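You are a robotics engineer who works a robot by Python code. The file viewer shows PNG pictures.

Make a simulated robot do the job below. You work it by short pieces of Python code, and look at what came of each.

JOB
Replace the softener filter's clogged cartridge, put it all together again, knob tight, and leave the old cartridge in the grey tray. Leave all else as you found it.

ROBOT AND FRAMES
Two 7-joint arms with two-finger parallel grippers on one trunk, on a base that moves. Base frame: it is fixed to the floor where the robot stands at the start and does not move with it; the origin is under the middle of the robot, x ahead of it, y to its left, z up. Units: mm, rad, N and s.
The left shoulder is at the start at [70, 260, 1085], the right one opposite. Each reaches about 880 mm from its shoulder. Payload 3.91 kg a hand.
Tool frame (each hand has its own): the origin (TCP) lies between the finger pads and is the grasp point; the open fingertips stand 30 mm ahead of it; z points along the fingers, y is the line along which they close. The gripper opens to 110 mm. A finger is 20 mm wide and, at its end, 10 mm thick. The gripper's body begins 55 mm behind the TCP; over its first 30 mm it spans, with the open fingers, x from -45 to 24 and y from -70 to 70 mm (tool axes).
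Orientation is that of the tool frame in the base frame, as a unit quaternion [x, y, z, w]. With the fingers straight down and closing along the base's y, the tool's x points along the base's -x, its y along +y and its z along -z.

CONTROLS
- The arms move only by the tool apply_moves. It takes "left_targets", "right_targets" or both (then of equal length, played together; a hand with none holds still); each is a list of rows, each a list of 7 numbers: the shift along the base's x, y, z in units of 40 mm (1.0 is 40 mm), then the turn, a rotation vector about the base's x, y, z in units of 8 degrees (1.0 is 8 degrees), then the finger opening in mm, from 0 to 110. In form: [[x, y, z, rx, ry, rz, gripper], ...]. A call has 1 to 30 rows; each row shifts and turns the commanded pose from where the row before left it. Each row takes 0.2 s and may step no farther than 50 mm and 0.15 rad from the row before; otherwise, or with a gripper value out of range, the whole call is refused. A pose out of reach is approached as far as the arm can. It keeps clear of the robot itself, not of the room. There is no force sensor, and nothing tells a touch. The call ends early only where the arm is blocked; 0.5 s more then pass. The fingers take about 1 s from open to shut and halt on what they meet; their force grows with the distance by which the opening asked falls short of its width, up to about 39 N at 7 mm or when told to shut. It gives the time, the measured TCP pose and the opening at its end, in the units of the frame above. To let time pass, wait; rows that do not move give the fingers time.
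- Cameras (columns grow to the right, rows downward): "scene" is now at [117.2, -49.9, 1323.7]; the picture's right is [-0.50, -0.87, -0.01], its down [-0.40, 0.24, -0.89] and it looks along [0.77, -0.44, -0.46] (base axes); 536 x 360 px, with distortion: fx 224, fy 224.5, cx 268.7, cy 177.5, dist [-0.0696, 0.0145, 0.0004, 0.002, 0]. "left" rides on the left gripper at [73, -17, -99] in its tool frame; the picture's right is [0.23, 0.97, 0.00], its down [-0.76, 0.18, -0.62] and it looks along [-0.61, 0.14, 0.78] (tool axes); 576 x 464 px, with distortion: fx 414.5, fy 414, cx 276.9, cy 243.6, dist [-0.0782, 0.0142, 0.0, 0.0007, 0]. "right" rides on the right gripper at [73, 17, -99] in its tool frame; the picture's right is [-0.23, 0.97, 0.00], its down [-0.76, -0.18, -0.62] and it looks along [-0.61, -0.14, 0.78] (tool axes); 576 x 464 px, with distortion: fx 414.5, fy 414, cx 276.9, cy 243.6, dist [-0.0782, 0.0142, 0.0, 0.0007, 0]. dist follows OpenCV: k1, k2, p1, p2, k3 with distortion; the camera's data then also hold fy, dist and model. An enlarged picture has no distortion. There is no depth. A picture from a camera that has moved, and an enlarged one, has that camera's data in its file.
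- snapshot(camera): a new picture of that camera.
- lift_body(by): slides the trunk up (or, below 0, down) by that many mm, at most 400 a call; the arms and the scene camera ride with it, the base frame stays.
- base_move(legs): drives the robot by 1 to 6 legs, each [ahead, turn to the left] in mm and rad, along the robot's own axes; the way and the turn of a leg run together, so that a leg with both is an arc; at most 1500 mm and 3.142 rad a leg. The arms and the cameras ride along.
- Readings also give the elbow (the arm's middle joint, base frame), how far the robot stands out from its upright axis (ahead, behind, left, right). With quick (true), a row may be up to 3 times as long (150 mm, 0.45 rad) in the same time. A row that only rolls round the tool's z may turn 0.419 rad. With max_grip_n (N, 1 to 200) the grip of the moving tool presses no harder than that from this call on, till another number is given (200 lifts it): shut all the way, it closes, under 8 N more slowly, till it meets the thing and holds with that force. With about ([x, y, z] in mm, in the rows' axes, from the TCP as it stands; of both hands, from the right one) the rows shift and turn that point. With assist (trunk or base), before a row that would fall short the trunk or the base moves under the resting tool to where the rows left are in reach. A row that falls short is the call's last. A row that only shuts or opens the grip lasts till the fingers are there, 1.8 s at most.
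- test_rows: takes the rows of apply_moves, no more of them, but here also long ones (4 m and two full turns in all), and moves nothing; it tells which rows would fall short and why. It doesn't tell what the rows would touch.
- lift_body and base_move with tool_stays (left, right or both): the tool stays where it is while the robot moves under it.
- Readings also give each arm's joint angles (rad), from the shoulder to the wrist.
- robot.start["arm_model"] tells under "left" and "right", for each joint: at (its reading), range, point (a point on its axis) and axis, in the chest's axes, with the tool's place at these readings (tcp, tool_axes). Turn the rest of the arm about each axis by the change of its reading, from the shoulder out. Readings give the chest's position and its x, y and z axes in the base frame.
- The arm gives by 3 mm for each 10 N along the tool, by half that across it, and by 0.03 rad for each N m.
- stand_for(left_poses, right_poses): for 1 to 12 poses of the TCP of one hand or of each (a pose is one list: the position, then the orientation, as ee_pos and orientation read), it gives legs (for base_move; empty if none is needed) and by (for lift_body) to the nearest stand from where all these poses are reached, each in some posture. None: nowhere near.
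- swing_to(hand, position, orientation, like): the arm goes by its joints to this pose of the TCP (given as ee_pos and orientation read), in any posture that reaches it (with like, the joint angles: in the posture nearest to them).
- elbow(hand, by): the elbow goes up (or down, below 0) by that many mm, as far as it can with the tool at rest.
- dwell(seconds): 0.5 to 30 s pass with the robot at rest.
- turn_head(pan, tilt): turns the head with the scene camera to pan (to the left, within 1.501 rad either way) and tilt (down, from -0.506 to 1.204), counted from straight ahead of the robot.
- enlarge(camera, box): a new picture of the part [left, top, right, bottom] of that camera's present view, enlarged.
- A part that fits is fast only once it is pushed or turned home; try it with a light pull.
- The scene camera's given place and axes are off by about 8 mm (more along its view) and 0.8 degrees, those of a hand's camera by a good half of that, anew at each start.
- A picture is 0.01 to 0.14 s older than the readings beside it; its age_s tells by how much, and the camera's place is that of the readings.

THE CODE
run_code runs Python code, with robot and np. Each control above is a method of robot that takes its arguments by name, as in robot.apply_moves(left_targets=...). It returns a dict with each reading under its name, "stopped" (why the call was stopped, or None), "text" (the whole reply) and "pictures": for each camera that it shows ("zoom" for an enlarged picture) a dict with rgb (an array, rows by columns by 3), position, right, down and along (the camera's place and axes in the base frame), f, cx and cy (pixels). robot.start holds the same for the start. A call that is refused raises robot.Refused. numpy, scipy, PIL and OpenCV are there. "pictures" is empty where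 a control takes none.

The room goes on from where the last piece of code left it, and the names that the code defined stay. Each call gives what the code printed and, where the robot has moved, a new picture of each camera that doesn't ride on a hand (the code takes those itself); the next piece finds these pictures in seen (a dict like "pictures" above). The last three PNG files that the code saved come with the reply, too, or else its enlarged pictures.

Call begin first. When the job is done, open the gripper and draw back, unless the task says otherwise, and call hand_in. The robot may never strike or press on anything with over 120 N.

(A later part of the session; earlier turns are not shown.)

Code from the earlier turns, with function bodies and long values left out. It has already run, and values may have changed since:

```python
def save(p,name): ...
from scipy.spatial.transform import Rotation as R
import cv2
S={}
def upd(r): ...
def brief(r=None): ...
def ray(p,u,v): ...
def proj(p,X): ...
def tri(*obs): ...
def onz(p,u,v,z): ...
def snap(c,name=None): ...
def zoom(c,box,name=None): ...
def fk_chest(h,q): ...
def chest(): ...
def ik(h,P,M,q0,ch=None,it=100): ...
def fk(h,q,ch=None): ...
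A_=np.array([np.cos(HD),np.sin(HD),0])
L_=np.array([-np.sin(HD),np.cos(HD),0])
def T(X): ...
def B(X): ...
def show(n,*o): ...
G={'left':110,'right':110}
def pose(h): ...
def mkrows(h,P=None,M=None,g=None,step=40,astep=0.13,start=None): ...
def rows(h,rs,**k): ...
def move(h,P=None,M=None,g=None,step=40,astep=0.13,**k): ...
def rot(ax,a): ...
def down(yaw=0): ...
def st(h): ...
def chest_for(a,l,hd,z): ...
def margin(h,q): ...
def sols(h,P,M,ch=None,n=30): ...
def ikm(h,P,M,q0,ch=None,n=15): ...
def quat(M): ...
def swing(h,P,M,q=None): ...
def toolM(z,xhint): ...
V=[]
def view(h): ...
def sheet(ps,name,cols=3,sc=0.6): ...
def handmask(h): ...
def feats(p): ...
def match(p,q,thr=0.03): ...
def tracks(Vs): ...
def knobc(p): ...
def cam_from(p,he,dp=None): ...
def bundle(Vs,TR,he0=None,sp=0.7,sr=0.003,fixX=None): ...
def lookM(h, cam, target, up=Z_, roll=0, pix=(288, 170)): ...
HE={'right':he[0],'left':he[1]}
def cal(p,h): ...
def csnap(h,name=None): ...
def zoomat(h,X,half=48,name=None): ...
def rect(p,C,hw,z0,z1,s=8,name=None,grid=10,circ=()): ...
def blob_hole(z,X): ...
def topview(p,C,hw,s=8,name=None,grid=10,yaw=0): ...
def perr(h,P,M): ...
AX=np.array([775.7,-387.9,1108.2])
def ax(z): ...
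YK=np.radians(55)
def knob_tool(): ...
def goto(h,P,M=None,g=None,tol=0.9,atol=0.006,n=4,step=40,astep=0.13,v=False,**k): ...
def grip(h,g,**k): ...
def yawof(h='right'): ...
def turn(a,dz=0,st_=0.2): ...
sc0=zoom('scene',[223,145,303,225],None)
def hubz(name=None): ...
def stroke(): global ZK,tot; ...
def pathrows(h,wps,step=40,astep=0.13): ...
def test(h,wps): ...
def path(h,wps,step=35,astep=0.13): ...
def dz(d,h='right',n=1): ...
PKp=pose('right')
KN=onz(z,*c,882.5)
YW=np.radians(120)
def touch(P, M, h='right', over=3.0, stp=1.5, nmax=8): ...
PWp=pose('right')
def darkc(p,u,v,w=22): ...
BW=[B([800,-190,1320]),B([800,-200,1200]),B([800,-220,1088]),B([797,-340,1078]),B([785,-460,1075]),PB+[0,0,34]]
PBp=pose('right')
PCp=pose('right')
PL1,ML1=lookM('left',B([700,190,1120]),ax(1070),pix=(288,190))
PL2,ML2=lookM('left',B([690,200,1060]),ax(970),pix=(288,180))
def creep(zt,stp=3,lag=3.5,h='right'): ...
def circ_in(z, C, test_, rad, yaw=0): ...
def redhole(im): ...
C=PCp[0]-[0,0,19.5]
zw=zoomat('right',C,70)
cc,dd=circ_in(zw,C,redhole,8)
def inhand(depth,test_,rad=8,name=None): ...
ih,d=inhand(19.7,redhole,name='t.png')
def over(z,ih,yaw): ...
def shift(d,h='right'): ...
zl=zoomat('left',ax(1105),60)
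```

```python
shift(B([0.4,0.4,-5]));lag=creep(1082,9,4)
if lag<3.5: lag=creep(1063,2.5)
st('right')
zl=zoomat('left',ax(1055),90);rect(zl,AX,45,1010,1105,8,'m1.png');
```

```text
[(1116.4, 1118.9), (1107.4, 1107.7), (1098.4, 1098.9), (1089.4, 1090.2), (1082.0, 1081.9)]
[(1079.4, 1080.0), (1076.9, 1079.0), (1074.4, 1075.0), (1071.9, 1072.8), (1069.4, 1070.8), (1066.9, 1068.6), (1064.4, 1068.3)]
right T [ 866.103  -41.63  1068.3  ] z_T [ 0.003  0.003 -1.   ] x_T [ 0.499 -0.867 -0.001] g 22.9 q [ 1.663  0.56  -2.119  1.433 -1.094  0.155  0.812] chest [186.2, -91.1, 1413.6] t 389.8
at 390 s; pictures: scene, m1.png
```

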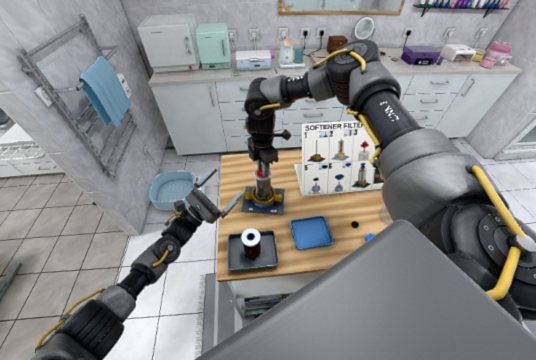

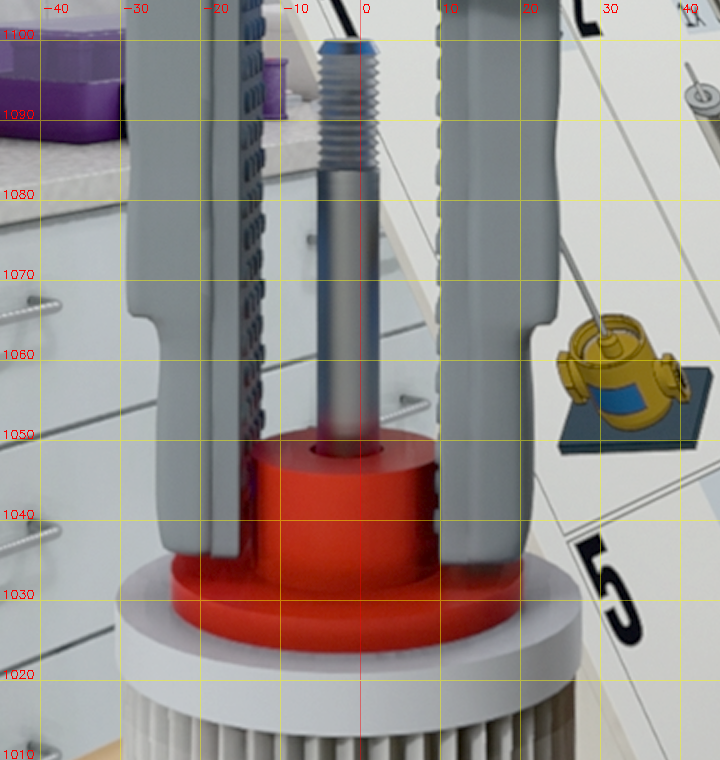

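```python
dz(3);grip('right',66);goto('right',ax(1160),down(YW),step=14,n=0)
path('right',[(B([800,-140,1150]),down(YW)),(B([797,-220,1095]),None),(B([797,-340,1078]),None),(B([785,-460,1080]),None),(PBp[0]+[0,0,38],None)],step=30);st('right')
def bluehole(im):
    b=cv2.GaussianBlur(im[...,2],(0,0),3);return b<0.7*np.percentile(b,75)
C=PBp[0]-[0,0,10.1];zw=zoomat('right',C,80);cb,dd=circ_in(zw,C,bluehole,9);print(cb,dd,PBp[0]);topview(zw,cb,25,10,'t.png');
```

```text
end e [0.4 0.4 1.8] [-0.153  2.822 -0.282]
right T [ 733.988 -535.193 1080.9  ] z_T [ 0.  0. -1.] x_T [ 0.499 -0.867  0.   ] g 66.6 q [ 1.587  1.756 -1.855  1.599 -1.318 -0.014 -0.232] chest [184.7, -92.2, 1415.0] t 398.2
[ 457.175 -783.96  1032.6  ] (9.463263702392577, 9.523325347900391) [ 456.9 -785.3 1042.7]
at 398 s; pictures: scene, t.png
```

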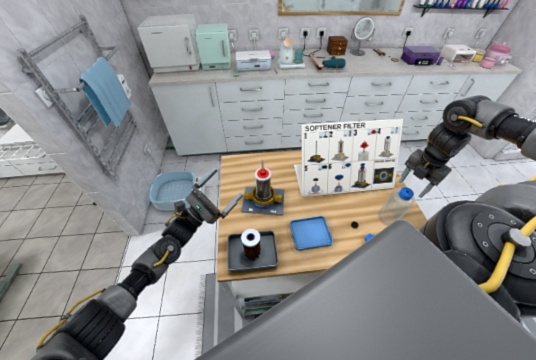

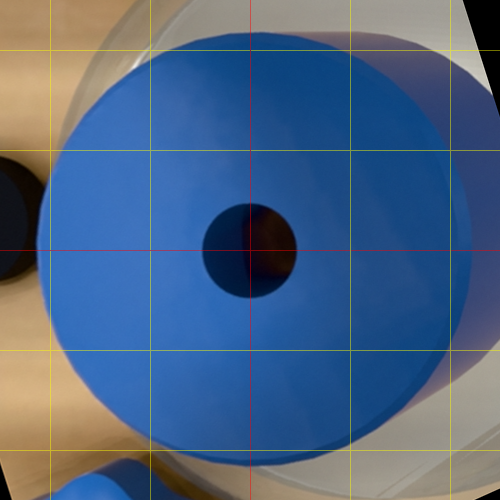

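```python
goto('right',[cb[0],cb[1],1043.2],down(YW),step=10,tol=0.8,atol=0.004,n=6);st('right')
grip('right',0,max_grip_n=200);rows('right',[[0]*7]*2);st('right');PBg2=pose('right')
dz(32,n=5)
ih,d=inhand(10.6,bluehole,9);print(ih,d)
wp=[(p,down(YW)) for p in BW[::-1][1:]]+[(ax(1320),None)];test('right',wp)
path('right',wp,step=26);st('right')
goto('right',over(1300,ih,YW),down(YW),step=10,atol=0.004);st('right')
zl=zoomat('left',ax(1110),130);rect(zl,AX,55,1040,1170,6,'m1.png')
zs=zoom('scene',[228,105,298,195],'z1.png')
```

```text
right T [ 734.602 -533.611 1043.2  ] z_T [ 0.  0. -1.] x_T [ 0.502 -0.865  0.   ] g 66.6 q [ 1.539  1.717 -1.976  1.569 -1.15   0.002 -0.222] chest [184.7, -93.2, 1415.9] t 402.1
right T [ 733.948 -535.101 1042.3  ] z_T [ 0.  0. -1.] x_T [ 0.502 -0.865  0.   ] g 42.4 q [ 1.538  1.721 -1.974  1.573 -1.147  0.002 -0.223] chest [184.7, -93.4, 1415.9] t 404.2
[-0.963 -0.997 10.6  ] (9.54195556640625, 9.576194763183594)
every row is in reach
right T [ 865.996  -40.147 1319.9  ] z_T [ 0.003  0.001 -1.   ] x_T [ 0.504 -0.864  0.   ] g 42.4 q [ 2.234  0.48  -2.3    1.489 -1.25   0.614  0.812] chest [185.2, -91.1, 1411.4] t 414.2
end e [1.113 1.435 1.1  ] [-1.182 -4.313 -4.595]
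right T [ 865.431  -45.313 1298.9  ] z_T [-0.004 -0.001 -1.   ] x_T [ 0.504 -0.864 -0.002] g 42.4 q [ 2.208  0.492 -2.316  1.511 -1.21   0.592  0.833] chest [184.3, -91.8, 1411.4] t 418.1
at 418 s; pictures: scene, m1.png, z1.png
```

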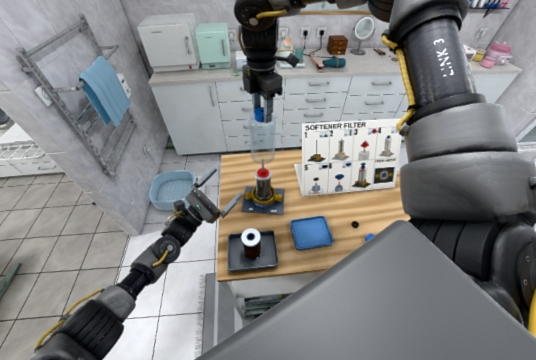

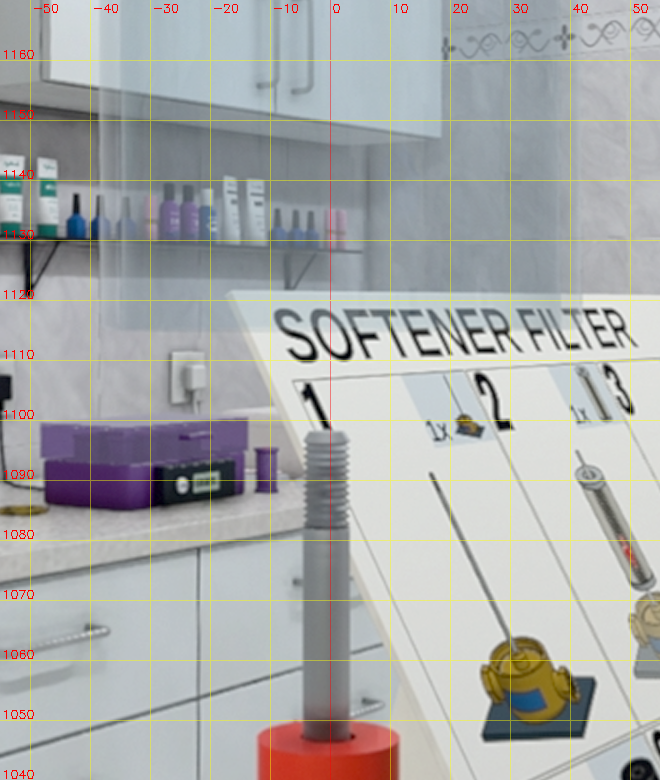

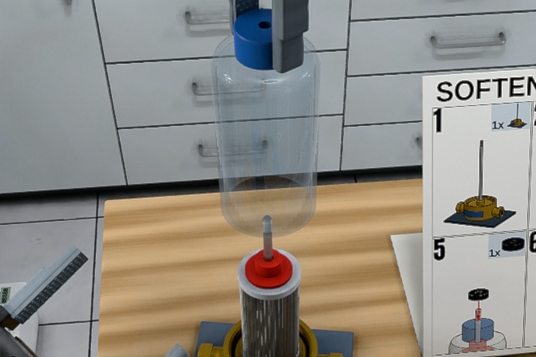

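```python
MOUNT={}
for h in('left','right'):
    Rs=[];ts=[]
    for p in V:
        if p['h']==h:
            P,M=p['tcp'];Rs.append(M.T@np.stack([p['right'],p['down'],p['along']],1));ts.append(M.T@(np.array(p['position'])-P))
    MOUNT[h]=(np.median(ts,0),R.from_matrix(Rs).mean().as_matrix());print(h,MOUNT[h][0],np.std(ts,0))
def cal(p,h):
    p=dict(p);tc,Rc=MOUNT[h];M=R.from_matrix(np.stack([p['right'],p['down'],p['along']],1)@Rc.T).as_matrix();P=np.array(p['position'])-M@tc
    p['tcp']=(P,M);p['h']=h;return cam_from(p,HE[h])
def inhand(depth,test_,rad=8,name=None):
    P,M=pose('right');C=P+M[:,2]*depth;z=zoomat('right',C,70);P2,M=z['tcp'];C=P2+M[:,2]*depth;c,d=circ_in(z,C,test_,rad)
    if name: topview(z,c,25,10,name)
    print('pose diff',P2-P)
    return M.T@(c-P2),d
ih,d=inhand(10.6,bluehole,9);print(ih,d)
goto('right',over(1230,ih,YW),down(YW),step=12,n=2,atol=0.004)
goto('right',over(1146,ih,YW),down(YW),step=12,atol=0.004);st('right')
zl=zoomat('left',ax(1100),90);rect(zl,AX,45,1065,1145,9,'m1.png')
zs=zoom('scene',[228,135,298,215],'z1.png')
```

```text
left [ 73.659 -16.043 -98.221] [0.443 0.619 0.856]
right [ 73.655  17.174 -98.578] [0.81  0.804 1.226]
pose diff [0.033 1.812 0.753]
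[-0.239  0.02  10.6  ] (9.408682250976563, 9.494094848632812)
end e [ 0.946 -0.936  1.8  ] [ 1.182  4.313 -1.771]
right T [ 866.568  -42.19  1145.4  ] z_T [ 0.001 -0.003 -1.   ] x_T [ 0.502 -0.865  0.003] g 42.4 q [ 1.876  0.552 -2.225  1.531 -1.101  0.29   0.883] chest [185.4, -92.4, 1413.0] t 424.8
at 425 s; pictures: scene, m1.png, z1.png
```

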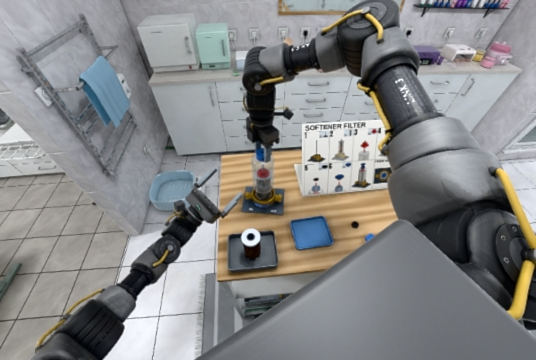

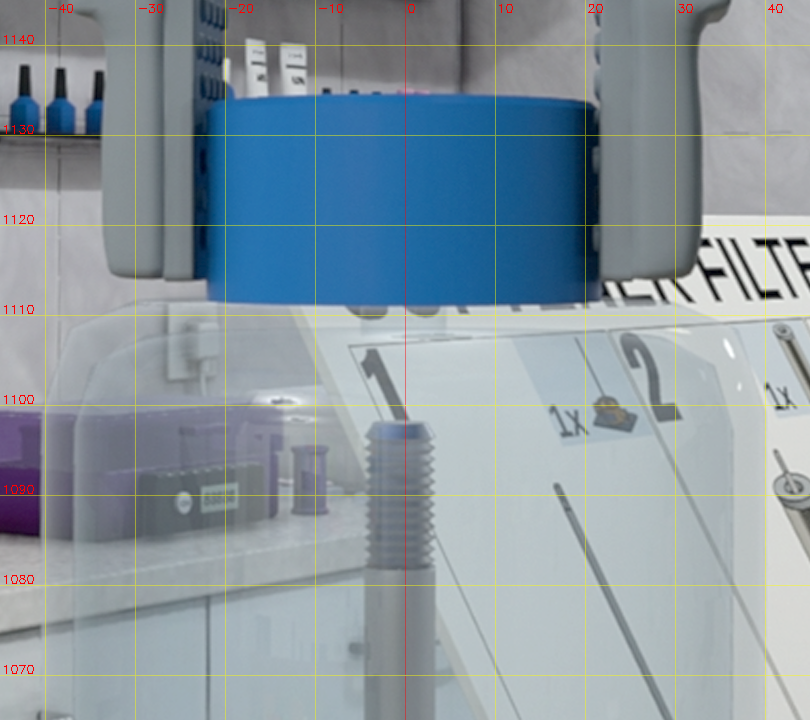

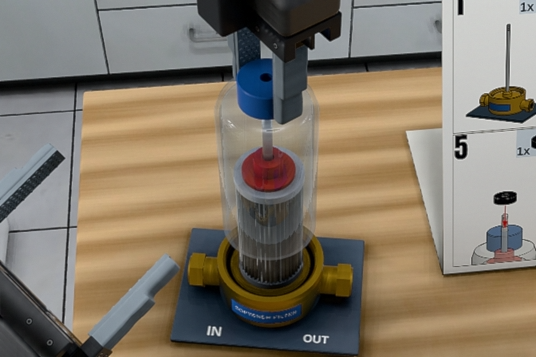

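```python
lag=creep(1122,3);st('right')
if lag<3:
    lag=creep(1099,6)
    move('left',PL2,ML2);zl=zoomat('left',ax(920),110);rect(zl,AX,60,870,960,7,'m1.png')
    zs=zoom('scene',[233,165,293,220],'z1.png');st('right')
```

```text
[(1142.4, 1142.8), (1139.4, 1140.4), (1136.4, 1135.9), (1133.4, 1134.2), (1130.4, 1131.2), (1127.4, 1128.4), (1124.4, 1125.6), (1122.0, 1122.5)]
right T [ 866.114  -41.406 1122.5  ] z_T [ 0.001 -0.003 -1.   ] x_T [ 0.502 -0.865  0.003] g 42.4 q [ 1.829  0.552 -2.227  1.517 -1.075  0.257  0.878] chest [185.4, -92.4, 1413.0] t 429.5
[(1116.5, 1115.9), (1110.5, 1109.1), (1104.5, 1104.4), (1099.0, 1099.1)]
right T [ 866.382  -43.255 1099.5  ] z_T [ 0.001 -0.003 -1.   ] x_T [ 0.502 -0.865  0.003] g 42.4 q [ 1.778  0.546 -2.227  1.494 -1.047  0.229  0.871] chest [185.4, -92.6, 1413.0] t 433.4
at 433 s; pictures: scene, m1.png, z1.png
```

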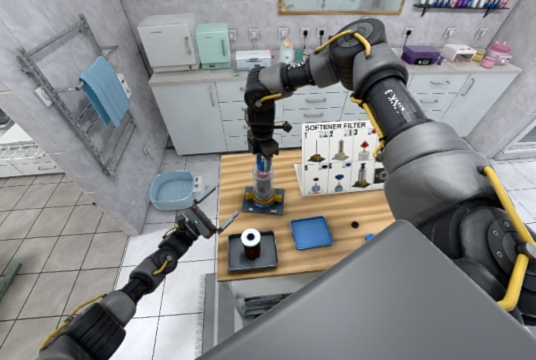

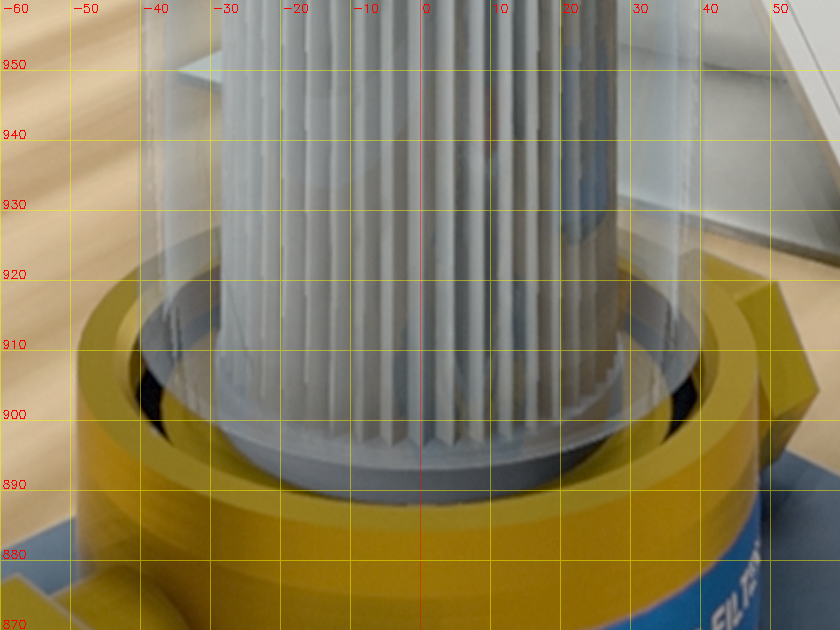

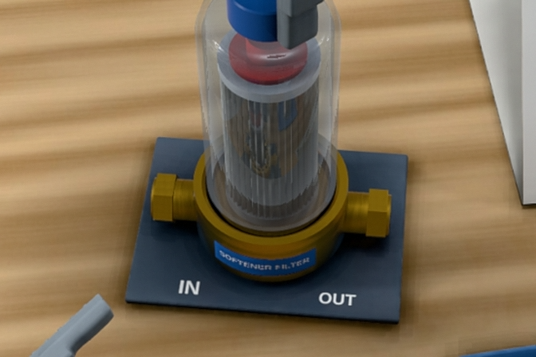

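```python
lag=creep(1082,2.5);st('right')
zl=zoomat('left',ax(920),110);rect(zl,AX,60,870,960,7,'m1.png')
move('left',PL1,ML1);zl=zoomat('left',ax(1070),90);rect(zl,AX,45,1025,1110,8,'m2.png');
```

```text
[(1097.0, 1096.6), (1094.5, 1093.9), (1092.0, 1091.3), (1089.5, 1088.3), (1087.0, 1088.3), (1084.5, 1088.3)]
right T [ 866.213  -42.128 1088.3  ] z_T [ 0.001 -0.003 -1.   ] x_T [ 0.502 -0.865  0.003] g 42.4 q [ 1.754  0.541 -2.229  1.475 -1.037  0.22   0.862] chest [183.4, -92.2, 1414.0] t 436.4
at 438 s; pictures: scene, m1.png, m2.png
```

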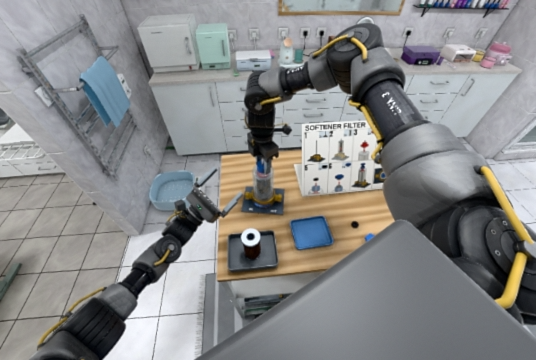

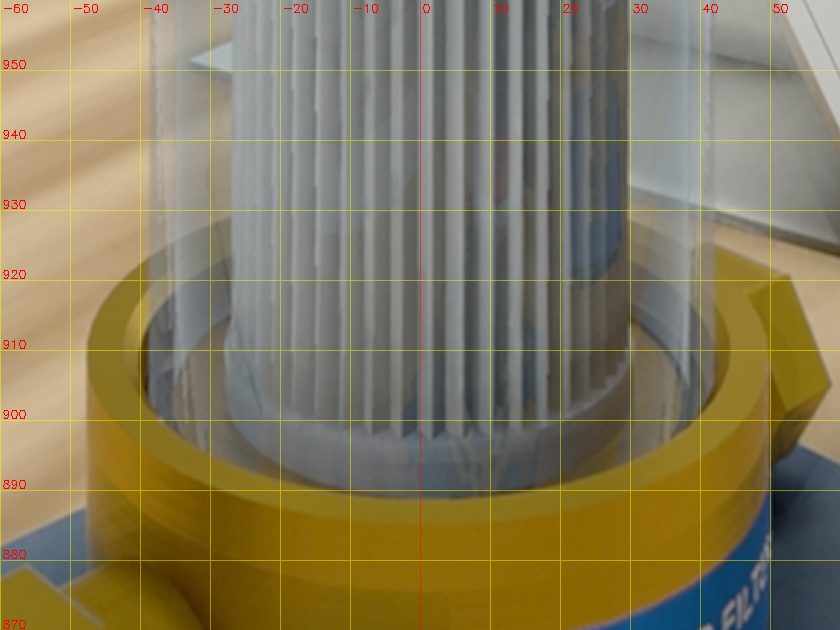

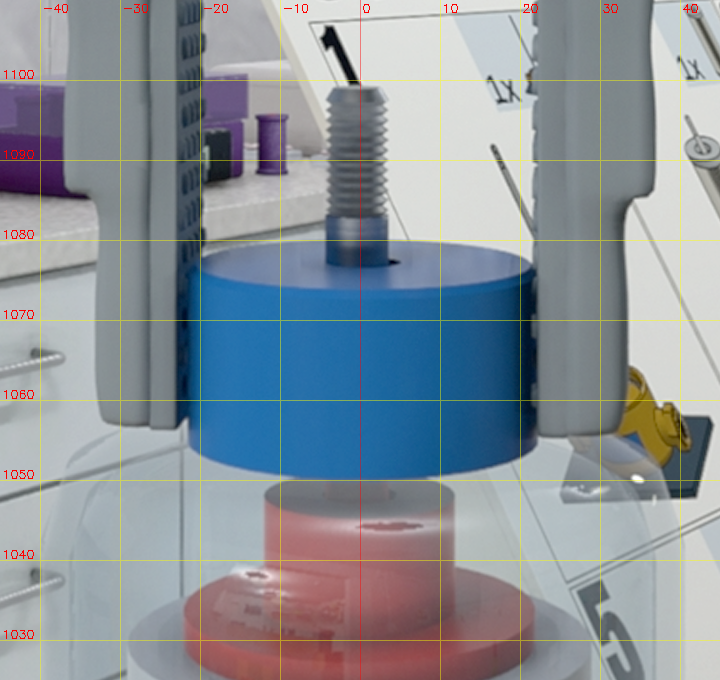

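```python
dz(3);grip('right',64);goto('right',ax(1160),down(YW),step=14,n=0)
path('right',[(B([790,-150,1140]),down(YW)),(B([790,-310,1035]),None),(B([740,-370,970]),None),(PWp[0]+[0,0,30],None)],step=30);grip('right',46)
C=np.array([PWp[0][0],PWp[0][1],867.5]);zw=zoomat('right',C,70)
def washole(im):
    r=cv2.GaussianBlur(im[...,0]-im[...,2],(0,0),4);return r>0.5*(np.percentile(r,20)+np.median(r[130:190,100:140]))
im=topview(zw,C,25,10,'t.png')
cw,dd=circ_in(zw,C,washole,8);print(cw,dd,PWp[0])
```

```text
[ 498.087 -639.423  867.5  ] (8.932962799072266, 9.091114044189453) [ 499.  -641.   890.8]
at 446 s; pictures: scene, t.png
```

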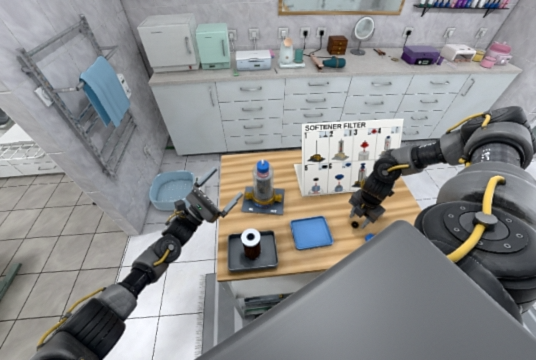

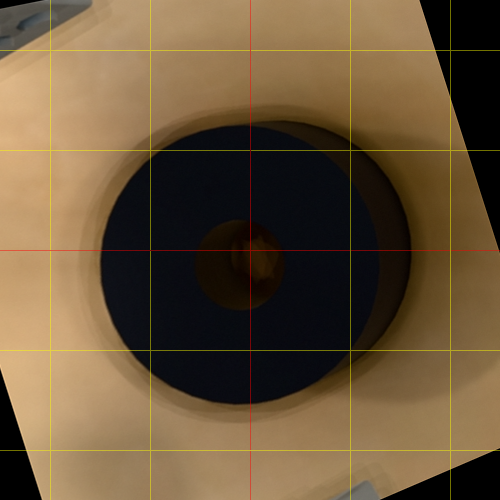

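```python
goto('right',[cw[0],cw[1],896],down(YW),step=10,n=3);goto('right',[cw[0],cw[1],892.2],down(YW),step=10,n=4,tol=0.8);st('right')
zw=zoomat('right',cw,70);P2,M2=zw['tcp'];c2,dd=circ_in(zw,cw,washole,8);print('in hand before',M2.T@(c2-P2),dd)
grip('right',0,max_grip_n=25);rows('right',[[0]*7]*3);st('right');PWg2=pose('right')
dz(30,n=4)
zr=zoomat('right',pose('right')[0]-[0,0,24],70,'z2.png');P2,M2=zr['tcp'];ih=M2.T@(PWg2[1]@np.zeros(3));
topview(zr,P2+M2[:,2]*(PWg2[0][2]-867.5),20,14,'t.png')
```

```text
right T [ 713.238 -382.935  892.1  ] z_T [ 0.006  0.004 -1.   ] x_T [ 0.497 -0.868 -0.001] g 45.5 q [ 1.127  1.321 -2.121  1.695 -0.607 -0.204  0.227] chest [183.7, -92.4, 1413.6] t 451.9
in hand before [ 0.654 -0.344 26.679] (8.994044494628906, 9.19702606201172)
right T [ 713.176 -383.29   892.   ] z_T [ 0.005  0.003 -1.   ] x_T [ 0.502 -0.865  0.   ] g 26.2 q [ 1.127  1.319 -2.121  1.695 -0.614 -0.208  0.227] chest [183.9, -92.5, 1413.6] t 453.9
at 455 s; pictures: scene, z2.png, t.png
```

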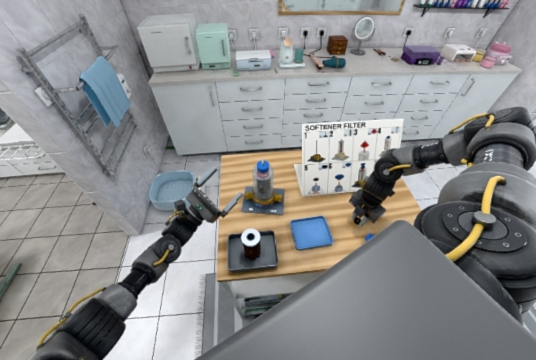

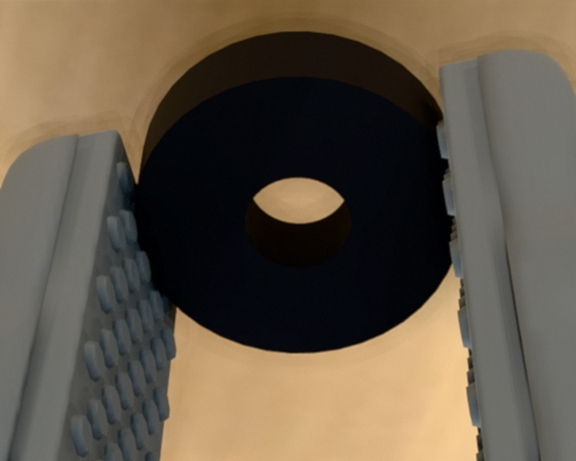

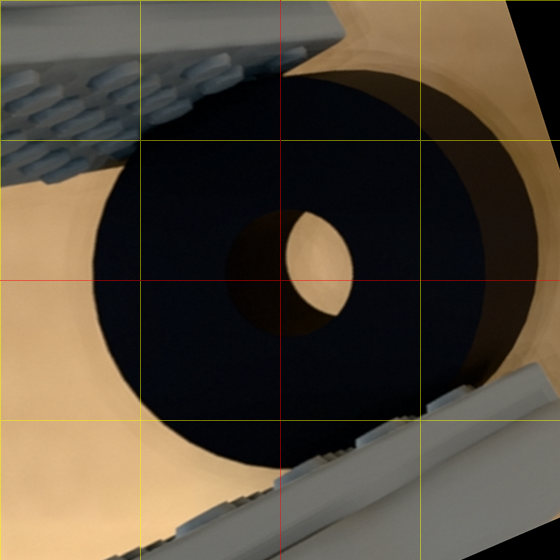

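```python
ih=np.array([0.8,0.0,24.5])
path('right',[(B([740,-370,970]),down(YW)),(B([790,-310,1035]),None),(B([795,-150,1145]),None),(ax(1165),None)],step=28)
goto('right',over(1137,ih,YW),down(YW),step=8);st('right')
zl=zoomat('left',ax(1105),60);rect(zl,AX,28,1075,1125,14,'m1.png')
zs=zoom('scene',[240,140,286,180],'z1.png')
```

```text
right T [ 866.     -41.893 1137.8  ] z_T [-0.002  0.001 -1.   ] x_T [ 0.502 -0.865 -0.001] g 26.2 q [ 1.78   0.586 -2.065  1.497 -1.216  0.215  0.827] chest [185.1, -92.0, 1415.2] t 461.3
at 461 s; pictures: scene, m1.png, z1.png
```

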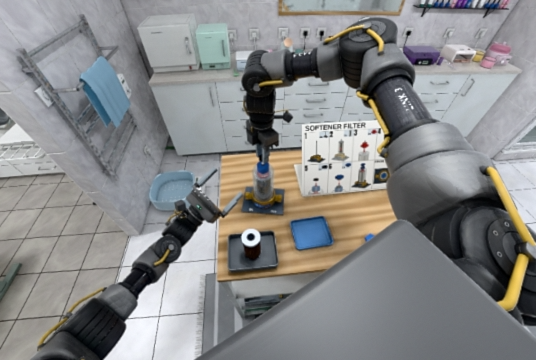

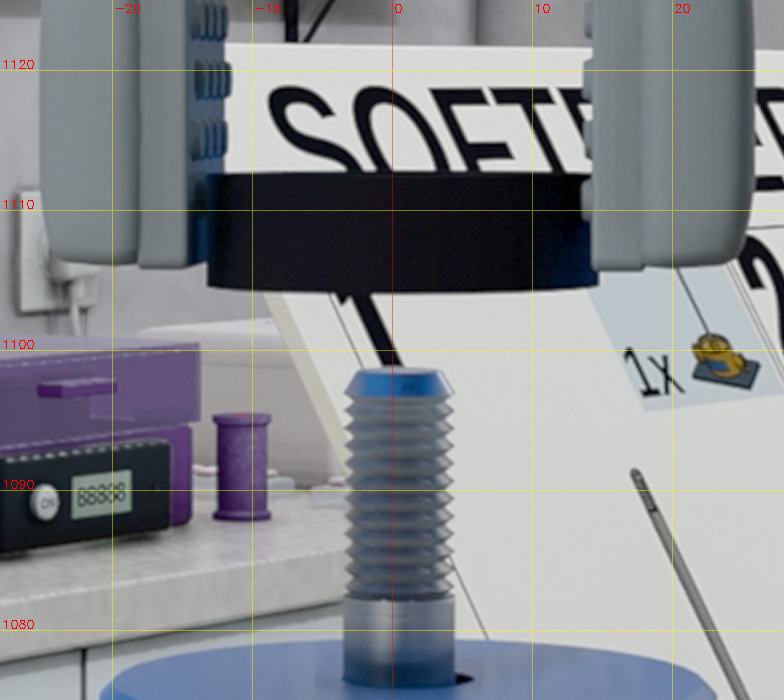

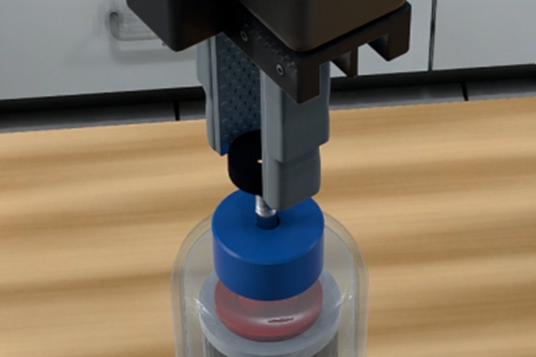

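```python
lag=creep(1122,2.5,2.8);st('right')
if lag<2.5: lag=creep(1107,2.5,2.8)
st('right')
zl=zoomat('left',ax(1090),60);rect(zl,AX,28,1065,1115,14,'m1.png');
```

```text
[(1135.3, 1135.4), (1132.8, 1132.3), (1130.3, 1129.2), (1127.8, 1127.9), (1125.3, 1124.7), (1122.8, 1121.1), (1122.0, 1120.3)]
right T [ 865.758  -41.344 1120.3  ] z_T [ 0.003 -0.005 -1.   ] x_T [ 0.493 -0.87   0.006] g 26.2 q [ 1.747  0.583 -2.066  1.489 -1.199  0.187  0.836] chest [185.2, -92.1, 1415.2] t 465.2
[(1117.8, 1117.9), (1115.3, 1116.1), (1112.8, 1115.1), (1110.3, 1115.0)]
right T [ 864.502  -40.477 1115.   ] z_T [ 0.006 -0.006 -1.   ] x_T [ 0.494 -0.869  0.009] g 26.2 q [ 1.745  0.574 -2.091  1.485 -1.171  0.188  0.841] chest [183.3, -92.6, 1414.8] t 467.6
at 468 s; pictures: scene, m1.png
```

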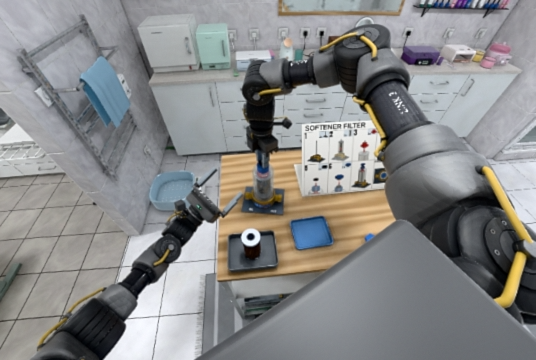

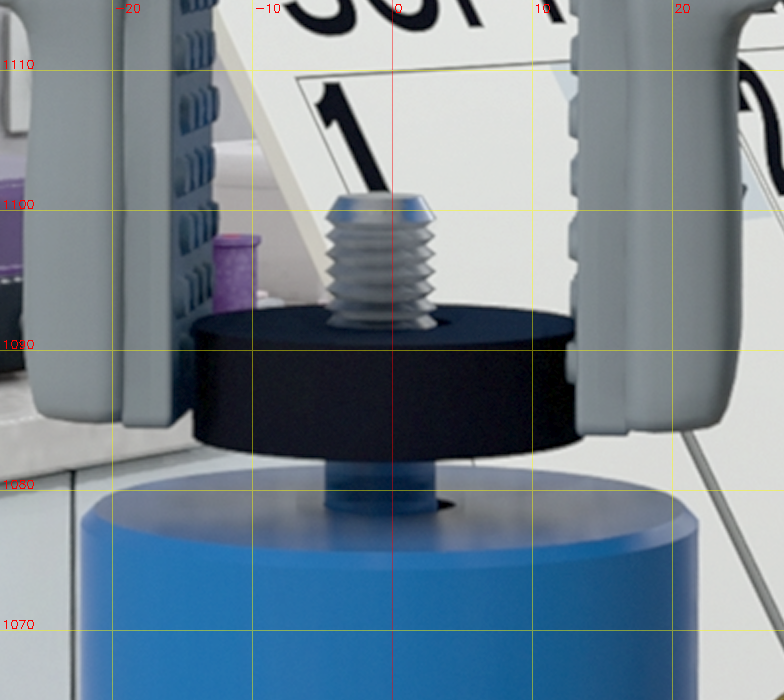

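```python
shift(B([1.2,0,6.5]));st('right')
zl=zoomat('left',ax(1090),60);a=rect(zl,AX,28,1065,1115,10)
zr=zoomat('right',pose('right')[0]-[0,0,24],70,'z2.png')
lag=creep(1107,2.0,2.8);st('right')
zl=zoomat('left',ax(1090),60);b=rect(zl,AX,28,1065,1115,10);sheet([a,b],'m1.png',2,1)
```

```text
right T [ 866.076  -40.33  1118.7  ] z_T [ 0.001 -0.004 -1.   ] x_T [ 0.493 -0.87   0.004] g 26.2 q [ 1.754  0.576 -2.089  1.485 -1.182  0.199  0.838] chest [184.5, -92.3, 1414.5] t 468.5
[(1116.7, 1117.2), (1114.7, 1115.5), (1112.7, 1112.6), (1110.7, 1111.6), (1108.7, 1109.1), (1107.0, 1109.0)]
right T [ 866.157  -40.513 1109.   ] z_T [ 0.004 -0.001 -1.   ] x_T [ 0.494 -0.869  0.003] g 26.2 q [ 1.733  0.572 -2.089  1.471 -1.168  0.187  0.831] chest [183.6, -91.2, 1414.4] t 471.8
at 472 s; pictures: scene, z2.png, m1.png
```

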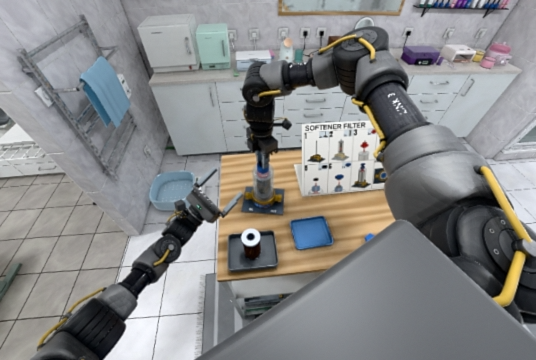

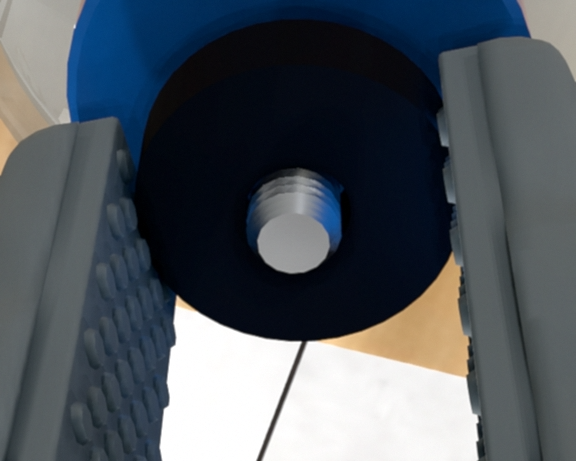

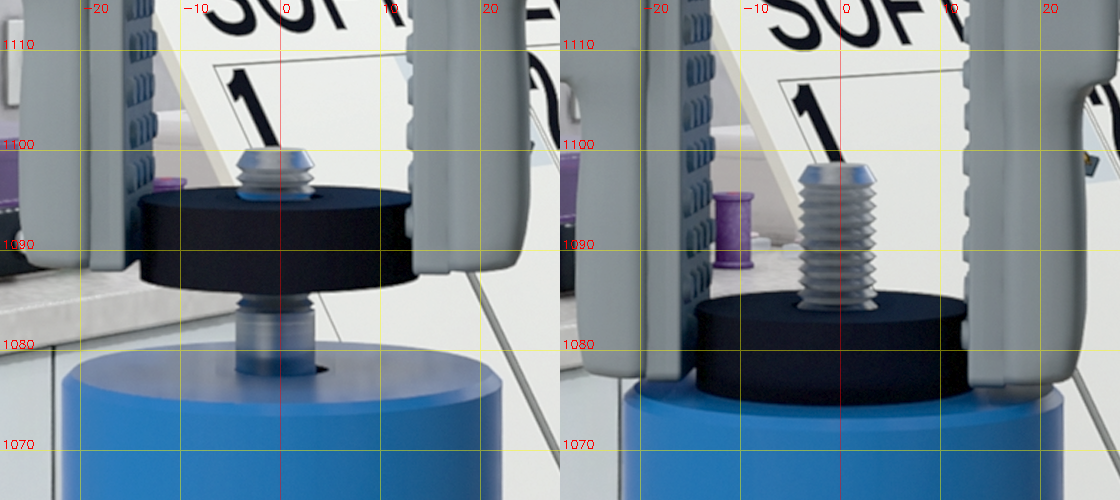

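```python
dz(1.5);grip('right',46);goto('right',ax(1160),down(YW),step=14,n=0)
zl=zoomat('left',ax(1090),60);rect(zl,AX,28,1065,1115,10,'m1.png')
path('right',[(B([790,-150,1135]),down(YK)),(B([790,-310,1035]),None),(B([700,-420,970]),None),(PKp[0]+[0,0,35],None)],step=30);grip('right',70)
z=zoomat('right',KN,80);d,c,a=blob_hole(z,KN);KN2=onz(z,*c,882.5);print(KN2,KN);topview(z,KN2,30,10,'t.png')
goto('right',[KN2[0],KN2[1],896.8],down(YK),step=10,tol=0.8,atol=0.004,n=6);st('right')
grip('right',0,max_grip_n=200);rows('right',[[0]*7]*2);st('right')
dz(30,n=4)
P,M=pose('right');z=zoomat('right',P+M[:,2]*14.5,80);P2,M2=z['tcp'];C=P2+M2[:,2]*14.5;d,c,a=blob_hole(z,C);ih=M2.T@(onz(z,*c,C[2])-P2);print(ih)
```

```text
[ 417.435 -643.088  882.5  ] [ 418.421 -642.739  882.5  ]
right T [ 641.799 -420.201  897.1  ] z_T [-0.001  0.002 -1.   ] x_T [-0.574 -0.819 -0.001] g 70.6 q [ 1.211  1.461 -2.349  1.854 -0.473 -0.288  1.295] chest [184.3, -92.2, 1408.9] t 484.0
right T [ 641.301 -420.311  897.3  ] z_T [ 0.003  0.003 -1.   ] x_T [-0.577 -0.817 -0.004] g 45.2 q [ 1.208  1.463 -2.347  1.855 -0.466 -0.291  1.293] chest [184.2, -92.2, 1408.9] t 485.9
[-0.54  -0.053 14.501]
at 487 s; pictures: scene, m1.png, t.png
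```

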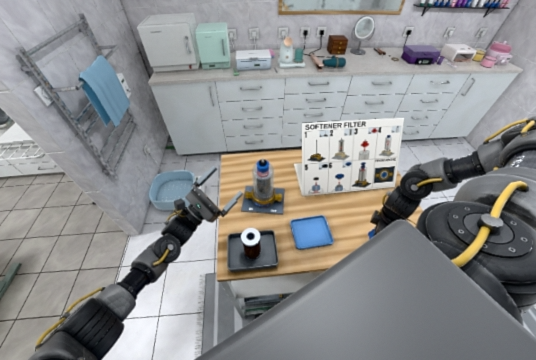

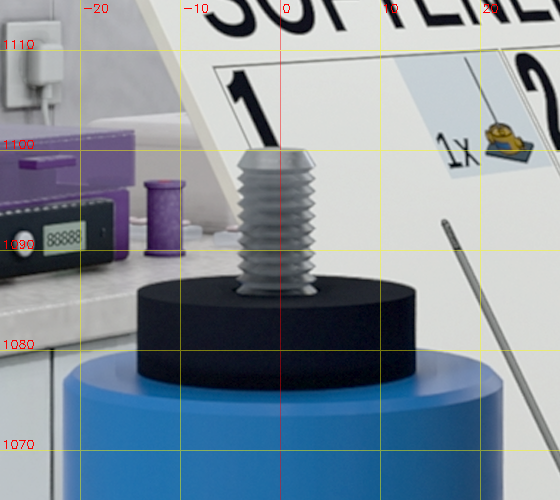

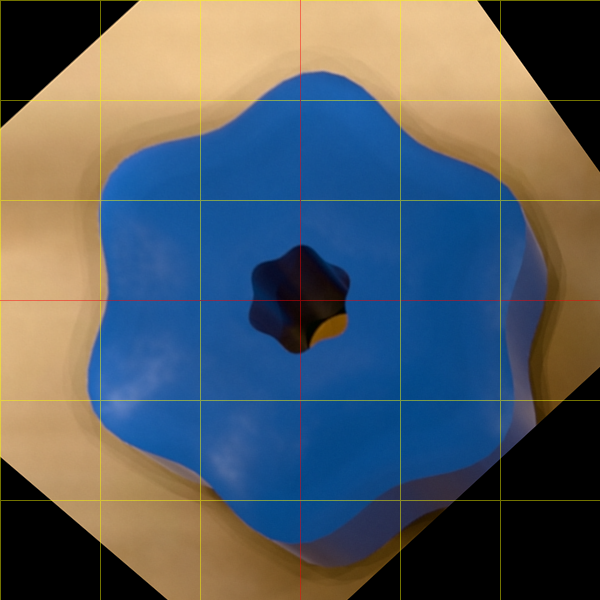

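```python
path('right',[(B([700,-420,975]),down(YK)),(B([790,-310,1040]),None),(B([795,-150,1150]),None),(ax(1168),None)],step=28)
turn(np.radians(240),0,0.3);YE=np.radians(295)
goto('right',over(1141,ih,YE),down(YE),step=8,atol=0.004);st('right')
zl=zoomat('left',ax(1105),60);rect(zl,AX,28,1075,1130,14,'m1.png')
zs=zoom('scene',[240,140,286,180],'z1.png')
```

```text
right T [ 867.26   -41.776 1140.6  ] z_T [ 0.  0. -1.] x_T [-0.421  0.907  0.   ] g 45.2 q [ 1.855  0.56  -2.192  1.52  -1.122  0.274 -2.183] chest [185.1, -91.9, 1409.7] t 499.5
at 500 s; pictures: scene, m1.png, z1.png
```

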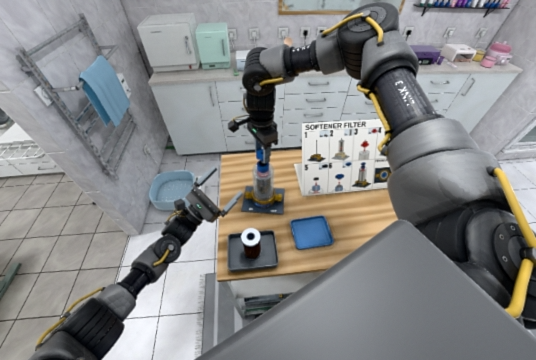

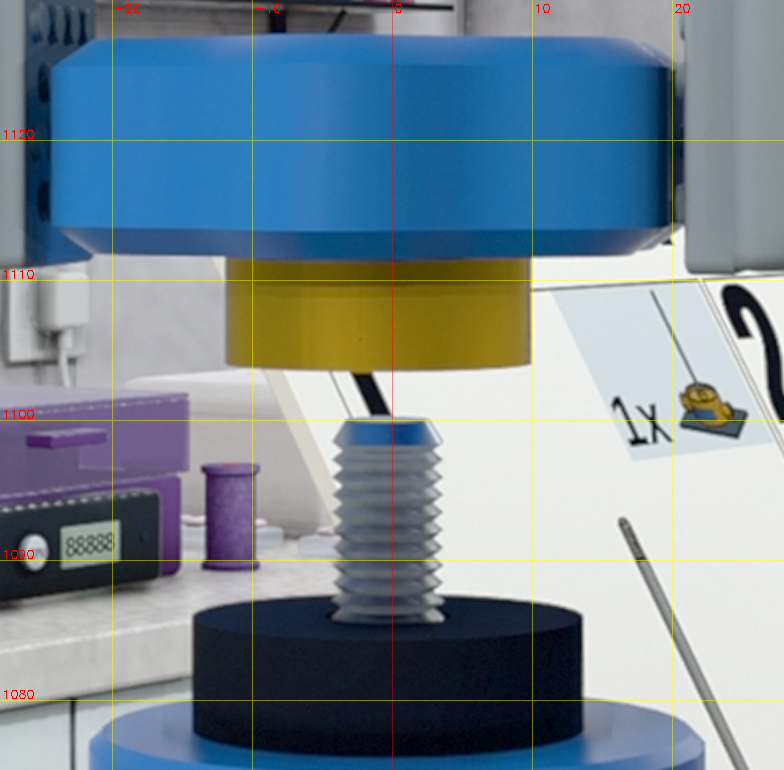

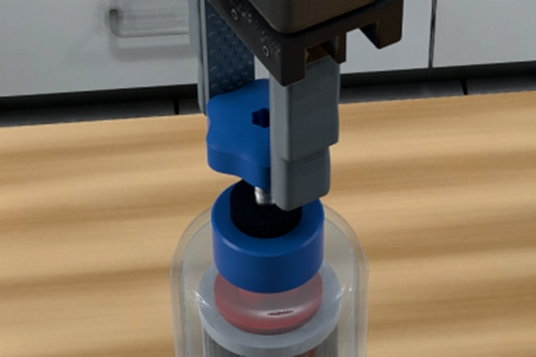

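```python
shift(B([-0.7,0,-2]));lag=creep(1123,2.0,2.6);st('right')
h=hubz();print(h[:2],h[0]-h[1])
zl=zoomat('left',ax(1095),60);rect(zl,AX,28,1070,1125,14,'m1.png');
```

```text
[(1136.3, 1136.3), (1134.3, 1134.0), (1132.3, 1132.1), (1130.3, 1129.7), (1128.3, 1129.0), (1126.3, 1127.9), (1124.3, 1127.9)]
right T [ 866.154  -41.498 1127.9  ] z_T [ 0.004 -0.001 -1.   ] x_T [-0.421  0.907 -0.003] g 45.2 q [ 1.829  0.56  -2.194  1.517 -1.107  0.255 -2.183] chest [184.8, -91.4, 1409.8] t 503.8
(np.float64(1090.799999999963), np.float64(1078.2999999999743)) 12.499999999988631
at 504 s; pictures: scene, m1.png
```

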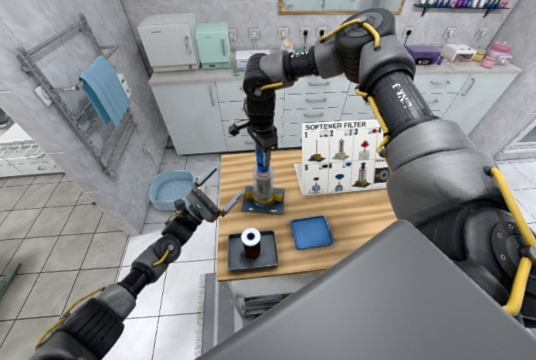

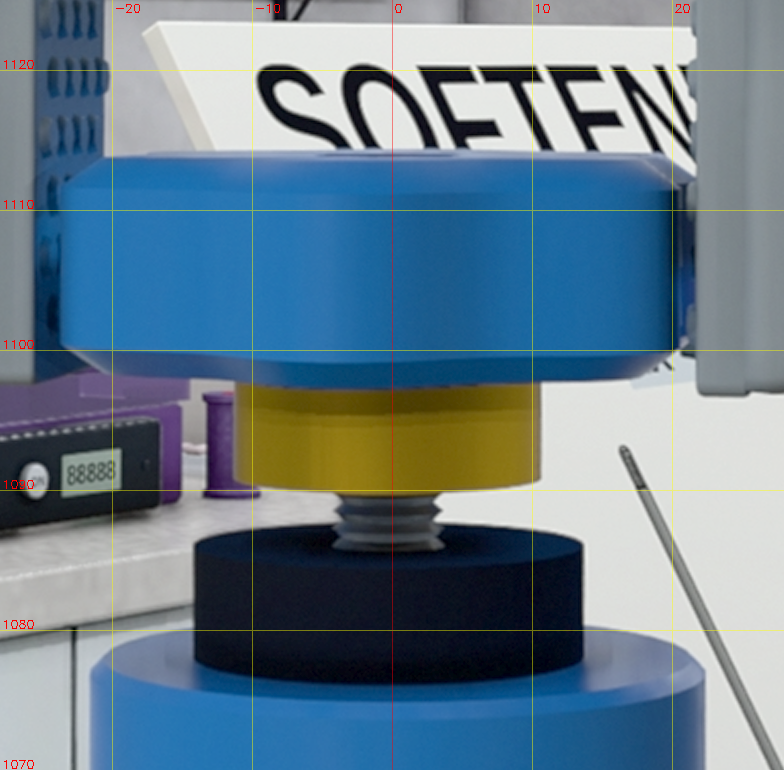

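```python
dz(1.0);turn(-np.radians(240),-0.8,0.2);st('right');print(np.degrees(yawof()));a=hubz();print(a[0]-a[1])
dz(6,n=2);st('right');b=hubz();print(b[0]-b[1]);sheet([a[2],b[2]],'sheet.png',2,1.5)
```

```text
right T [ 866.118  -43.153 1126.9  ] z_T [-0.002 -0.001 -1.   ] x_T [-0.575 -0.818  0.002] g 45.2 q [ 1.749  0.59  -2.033  1.48  -1.236  0.194  1.948] chest [185.4, -92.2, 1410.8] t 508.9
54.88122791426121
11.699999999989359
right T [ 866.21   -43.113 1126.9  ] z_T [-0.003 -0.003 -1.   ] x_T [-0.575 -0.818  0.004] g 45.2 q [ 1.77   0.586 -2.063  1.492 -1.216  0.208  1.962] chest [184.2, -92.5, 1409.4] t 509.7
11.59999999998945
at 510 s; pictures: scene, sheet.png
```

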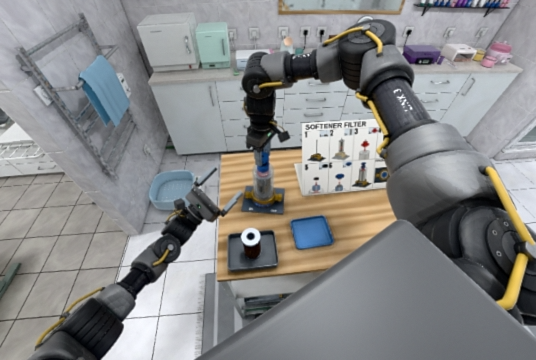

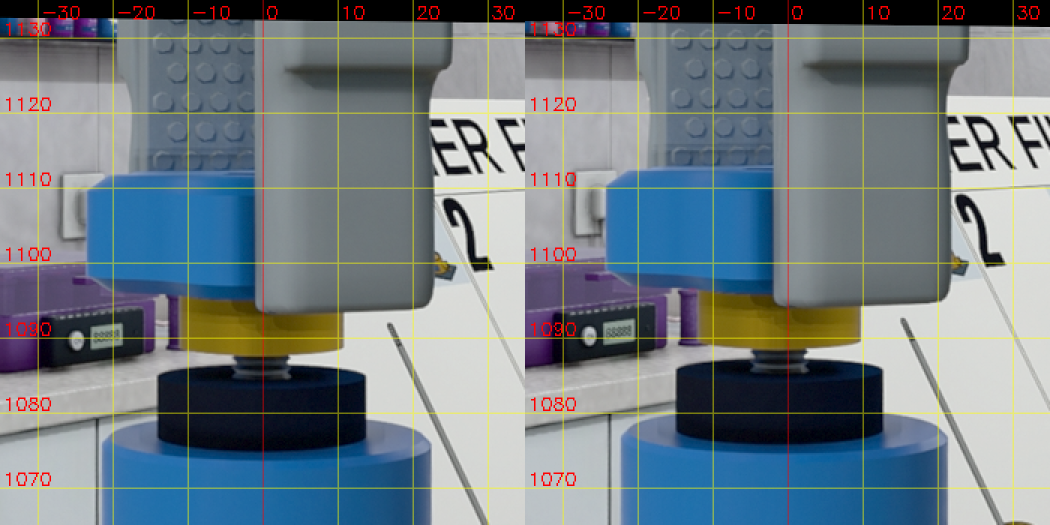

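```python
dz(-3.5);tin=240;ims=[]
def regrip():
    zk=1127.2-tin/360*1.25
    grip('right',70);turn(np.radians(295)-(yawof()%(2*np.pi)),0,0.4);goto('right',ax(zk),down(YE),n=2);grip('right',0)
for i in range(4):
    regrip();turn(-np.radians(240),-0.9,0.25);tin+=240;a=hubz();ims.append(a[2])
    print(tin,round(a[0]-a[1],1),'yaw',np.degrees(yawof()),'g',S['right_grip_width'],'z',S['right_ee_pos'][2])
    if abs(np.degrees(yawof())-55)>2 or abs(S['right_grip_width']-45)>0.8: break
sheet(ims,'sheet.png',4,1)
```

```text
480 10.8 yaw 54.739727530257035 g 44.8 z 1125.2
720 10.1 yaw 54.74014981361533 g 44.6 z 1124.6
960 9.3 yaw 54.74001232226628 g 44.8 z 1122.9
1200 8.5 yaw 54.629571718487924 g 44.8 z 1123.5
at 550 s; pictures: scene, sheet.png
```

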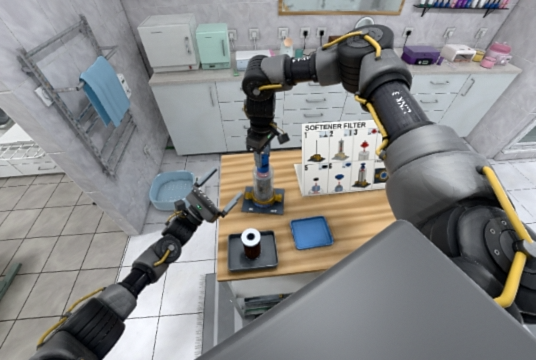

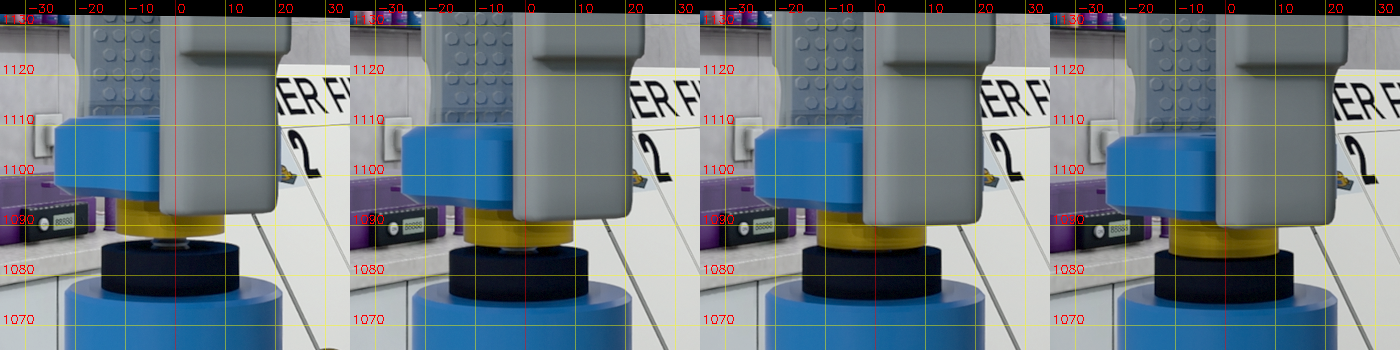

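```python
def knobang():
    z=zoomat('right',ax(1108.2),80);d,c,a=blob_hole(z,ax(1108.2));C=onz(z,*c,1108.2)
    im=topview(z,C,9,20).astype(np.float32);b=cv2.GaussianBlur(im[...,2],(0,0),2);ref=np.percentile(b,70)
    n,lab,stt,cen=cv2.connectedComponentsWithStats((b<0.8*ref).astype(np.uint8),connectivity=4);i=1+np.argmax(stt[1:,4])
    cnt=max(cv2.findContours((lab==i).astype(np.uint8),cv2.RETR_EXTERNAL,cv2.CHAIN_APPROX_NONE)[0],key=len);m=np.zeros_like(b,np.uint8);cv2.drawContours(m,[cnt],0,1,-1)
    v,u=np.nonzero(m);w=-(v-v.mean())-1j*(u-u.mean());return np.degrees(np.angle((w**6).sum()))/6
regrip();y0=np.degrees(yawof())%360;k0=knobang();print(y0,k0);cmd=y0
for i in range(16):
    turn(-np.radians(15),-0.05,0.1);cmd-=15;y=np.degrees(yawof())%360;k=knobang()
    slip=((k-k0)-(y-y0)+30)%60-30
    print(round(y0-cmd),'lag',round(y-cmd,2),'slip',round(slip,1),'g',S['right_grip_width'],'j7',S['right_joint angles'][6],S['stopped'])
    if y-cmd>1.5 or slip>4 or S['stopped']: break
a=hubz();print(a[0]-a[1]);sc1=zoom('scene',[223,145,303,225]);sheet([sc0,sc1],'sheet.png',2,1);pr=csnap('right','r.png')
```

```text
294.83049510874713 -5.445310597586594
15 lag 0.14 slip 1.8 g 44.8 j7 -1.937 None
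30 lag 0.13 slip 2.6 g 44.8 j7 -1.689 None
45 lag -0.15 slip -0.6 g 44.8 j7 -1.435 None
60 lag 0.05 slip -1.9 g 44.8 j7 -1.192 None
75 lag -0.07 slip -2.3 g 44.8 j7 -0.916 None
90 lag -0.14 slip 0.1 g 44.8 j7 -0.667 None
105 lag 0.17 slip -7.1 g 44.8 j7 -0.393 None
120 lag 0.12 slip 0.5 g 44.8 j7 -0.143 None
135 lag 0.05 slip -0.2 g 44.8 j7 0.127 None
150 lag 0.03 slip -2.0 g 44.8 j7 0.374 None
165 lag 0.21 slip -0.3 g 44.8 j7 0.639 None
180 lag 0.24 slip -0.2 g 44.8 j7 0.895 None
195 lag 0.14 slip -0.3 g 44.8 j7 1.15 None
210 lag 0.28 slip -0.3 g 44.8 j7 1.421 None
225 lag 0.46 slip -0.3 g 44.8 j7 1.667 None
240 lag 0.63 slip -0.4 g 44.8 j7 1.939 None
7.799999999992906
at 574 s; pictures: scene, sheet.png, r.png
```

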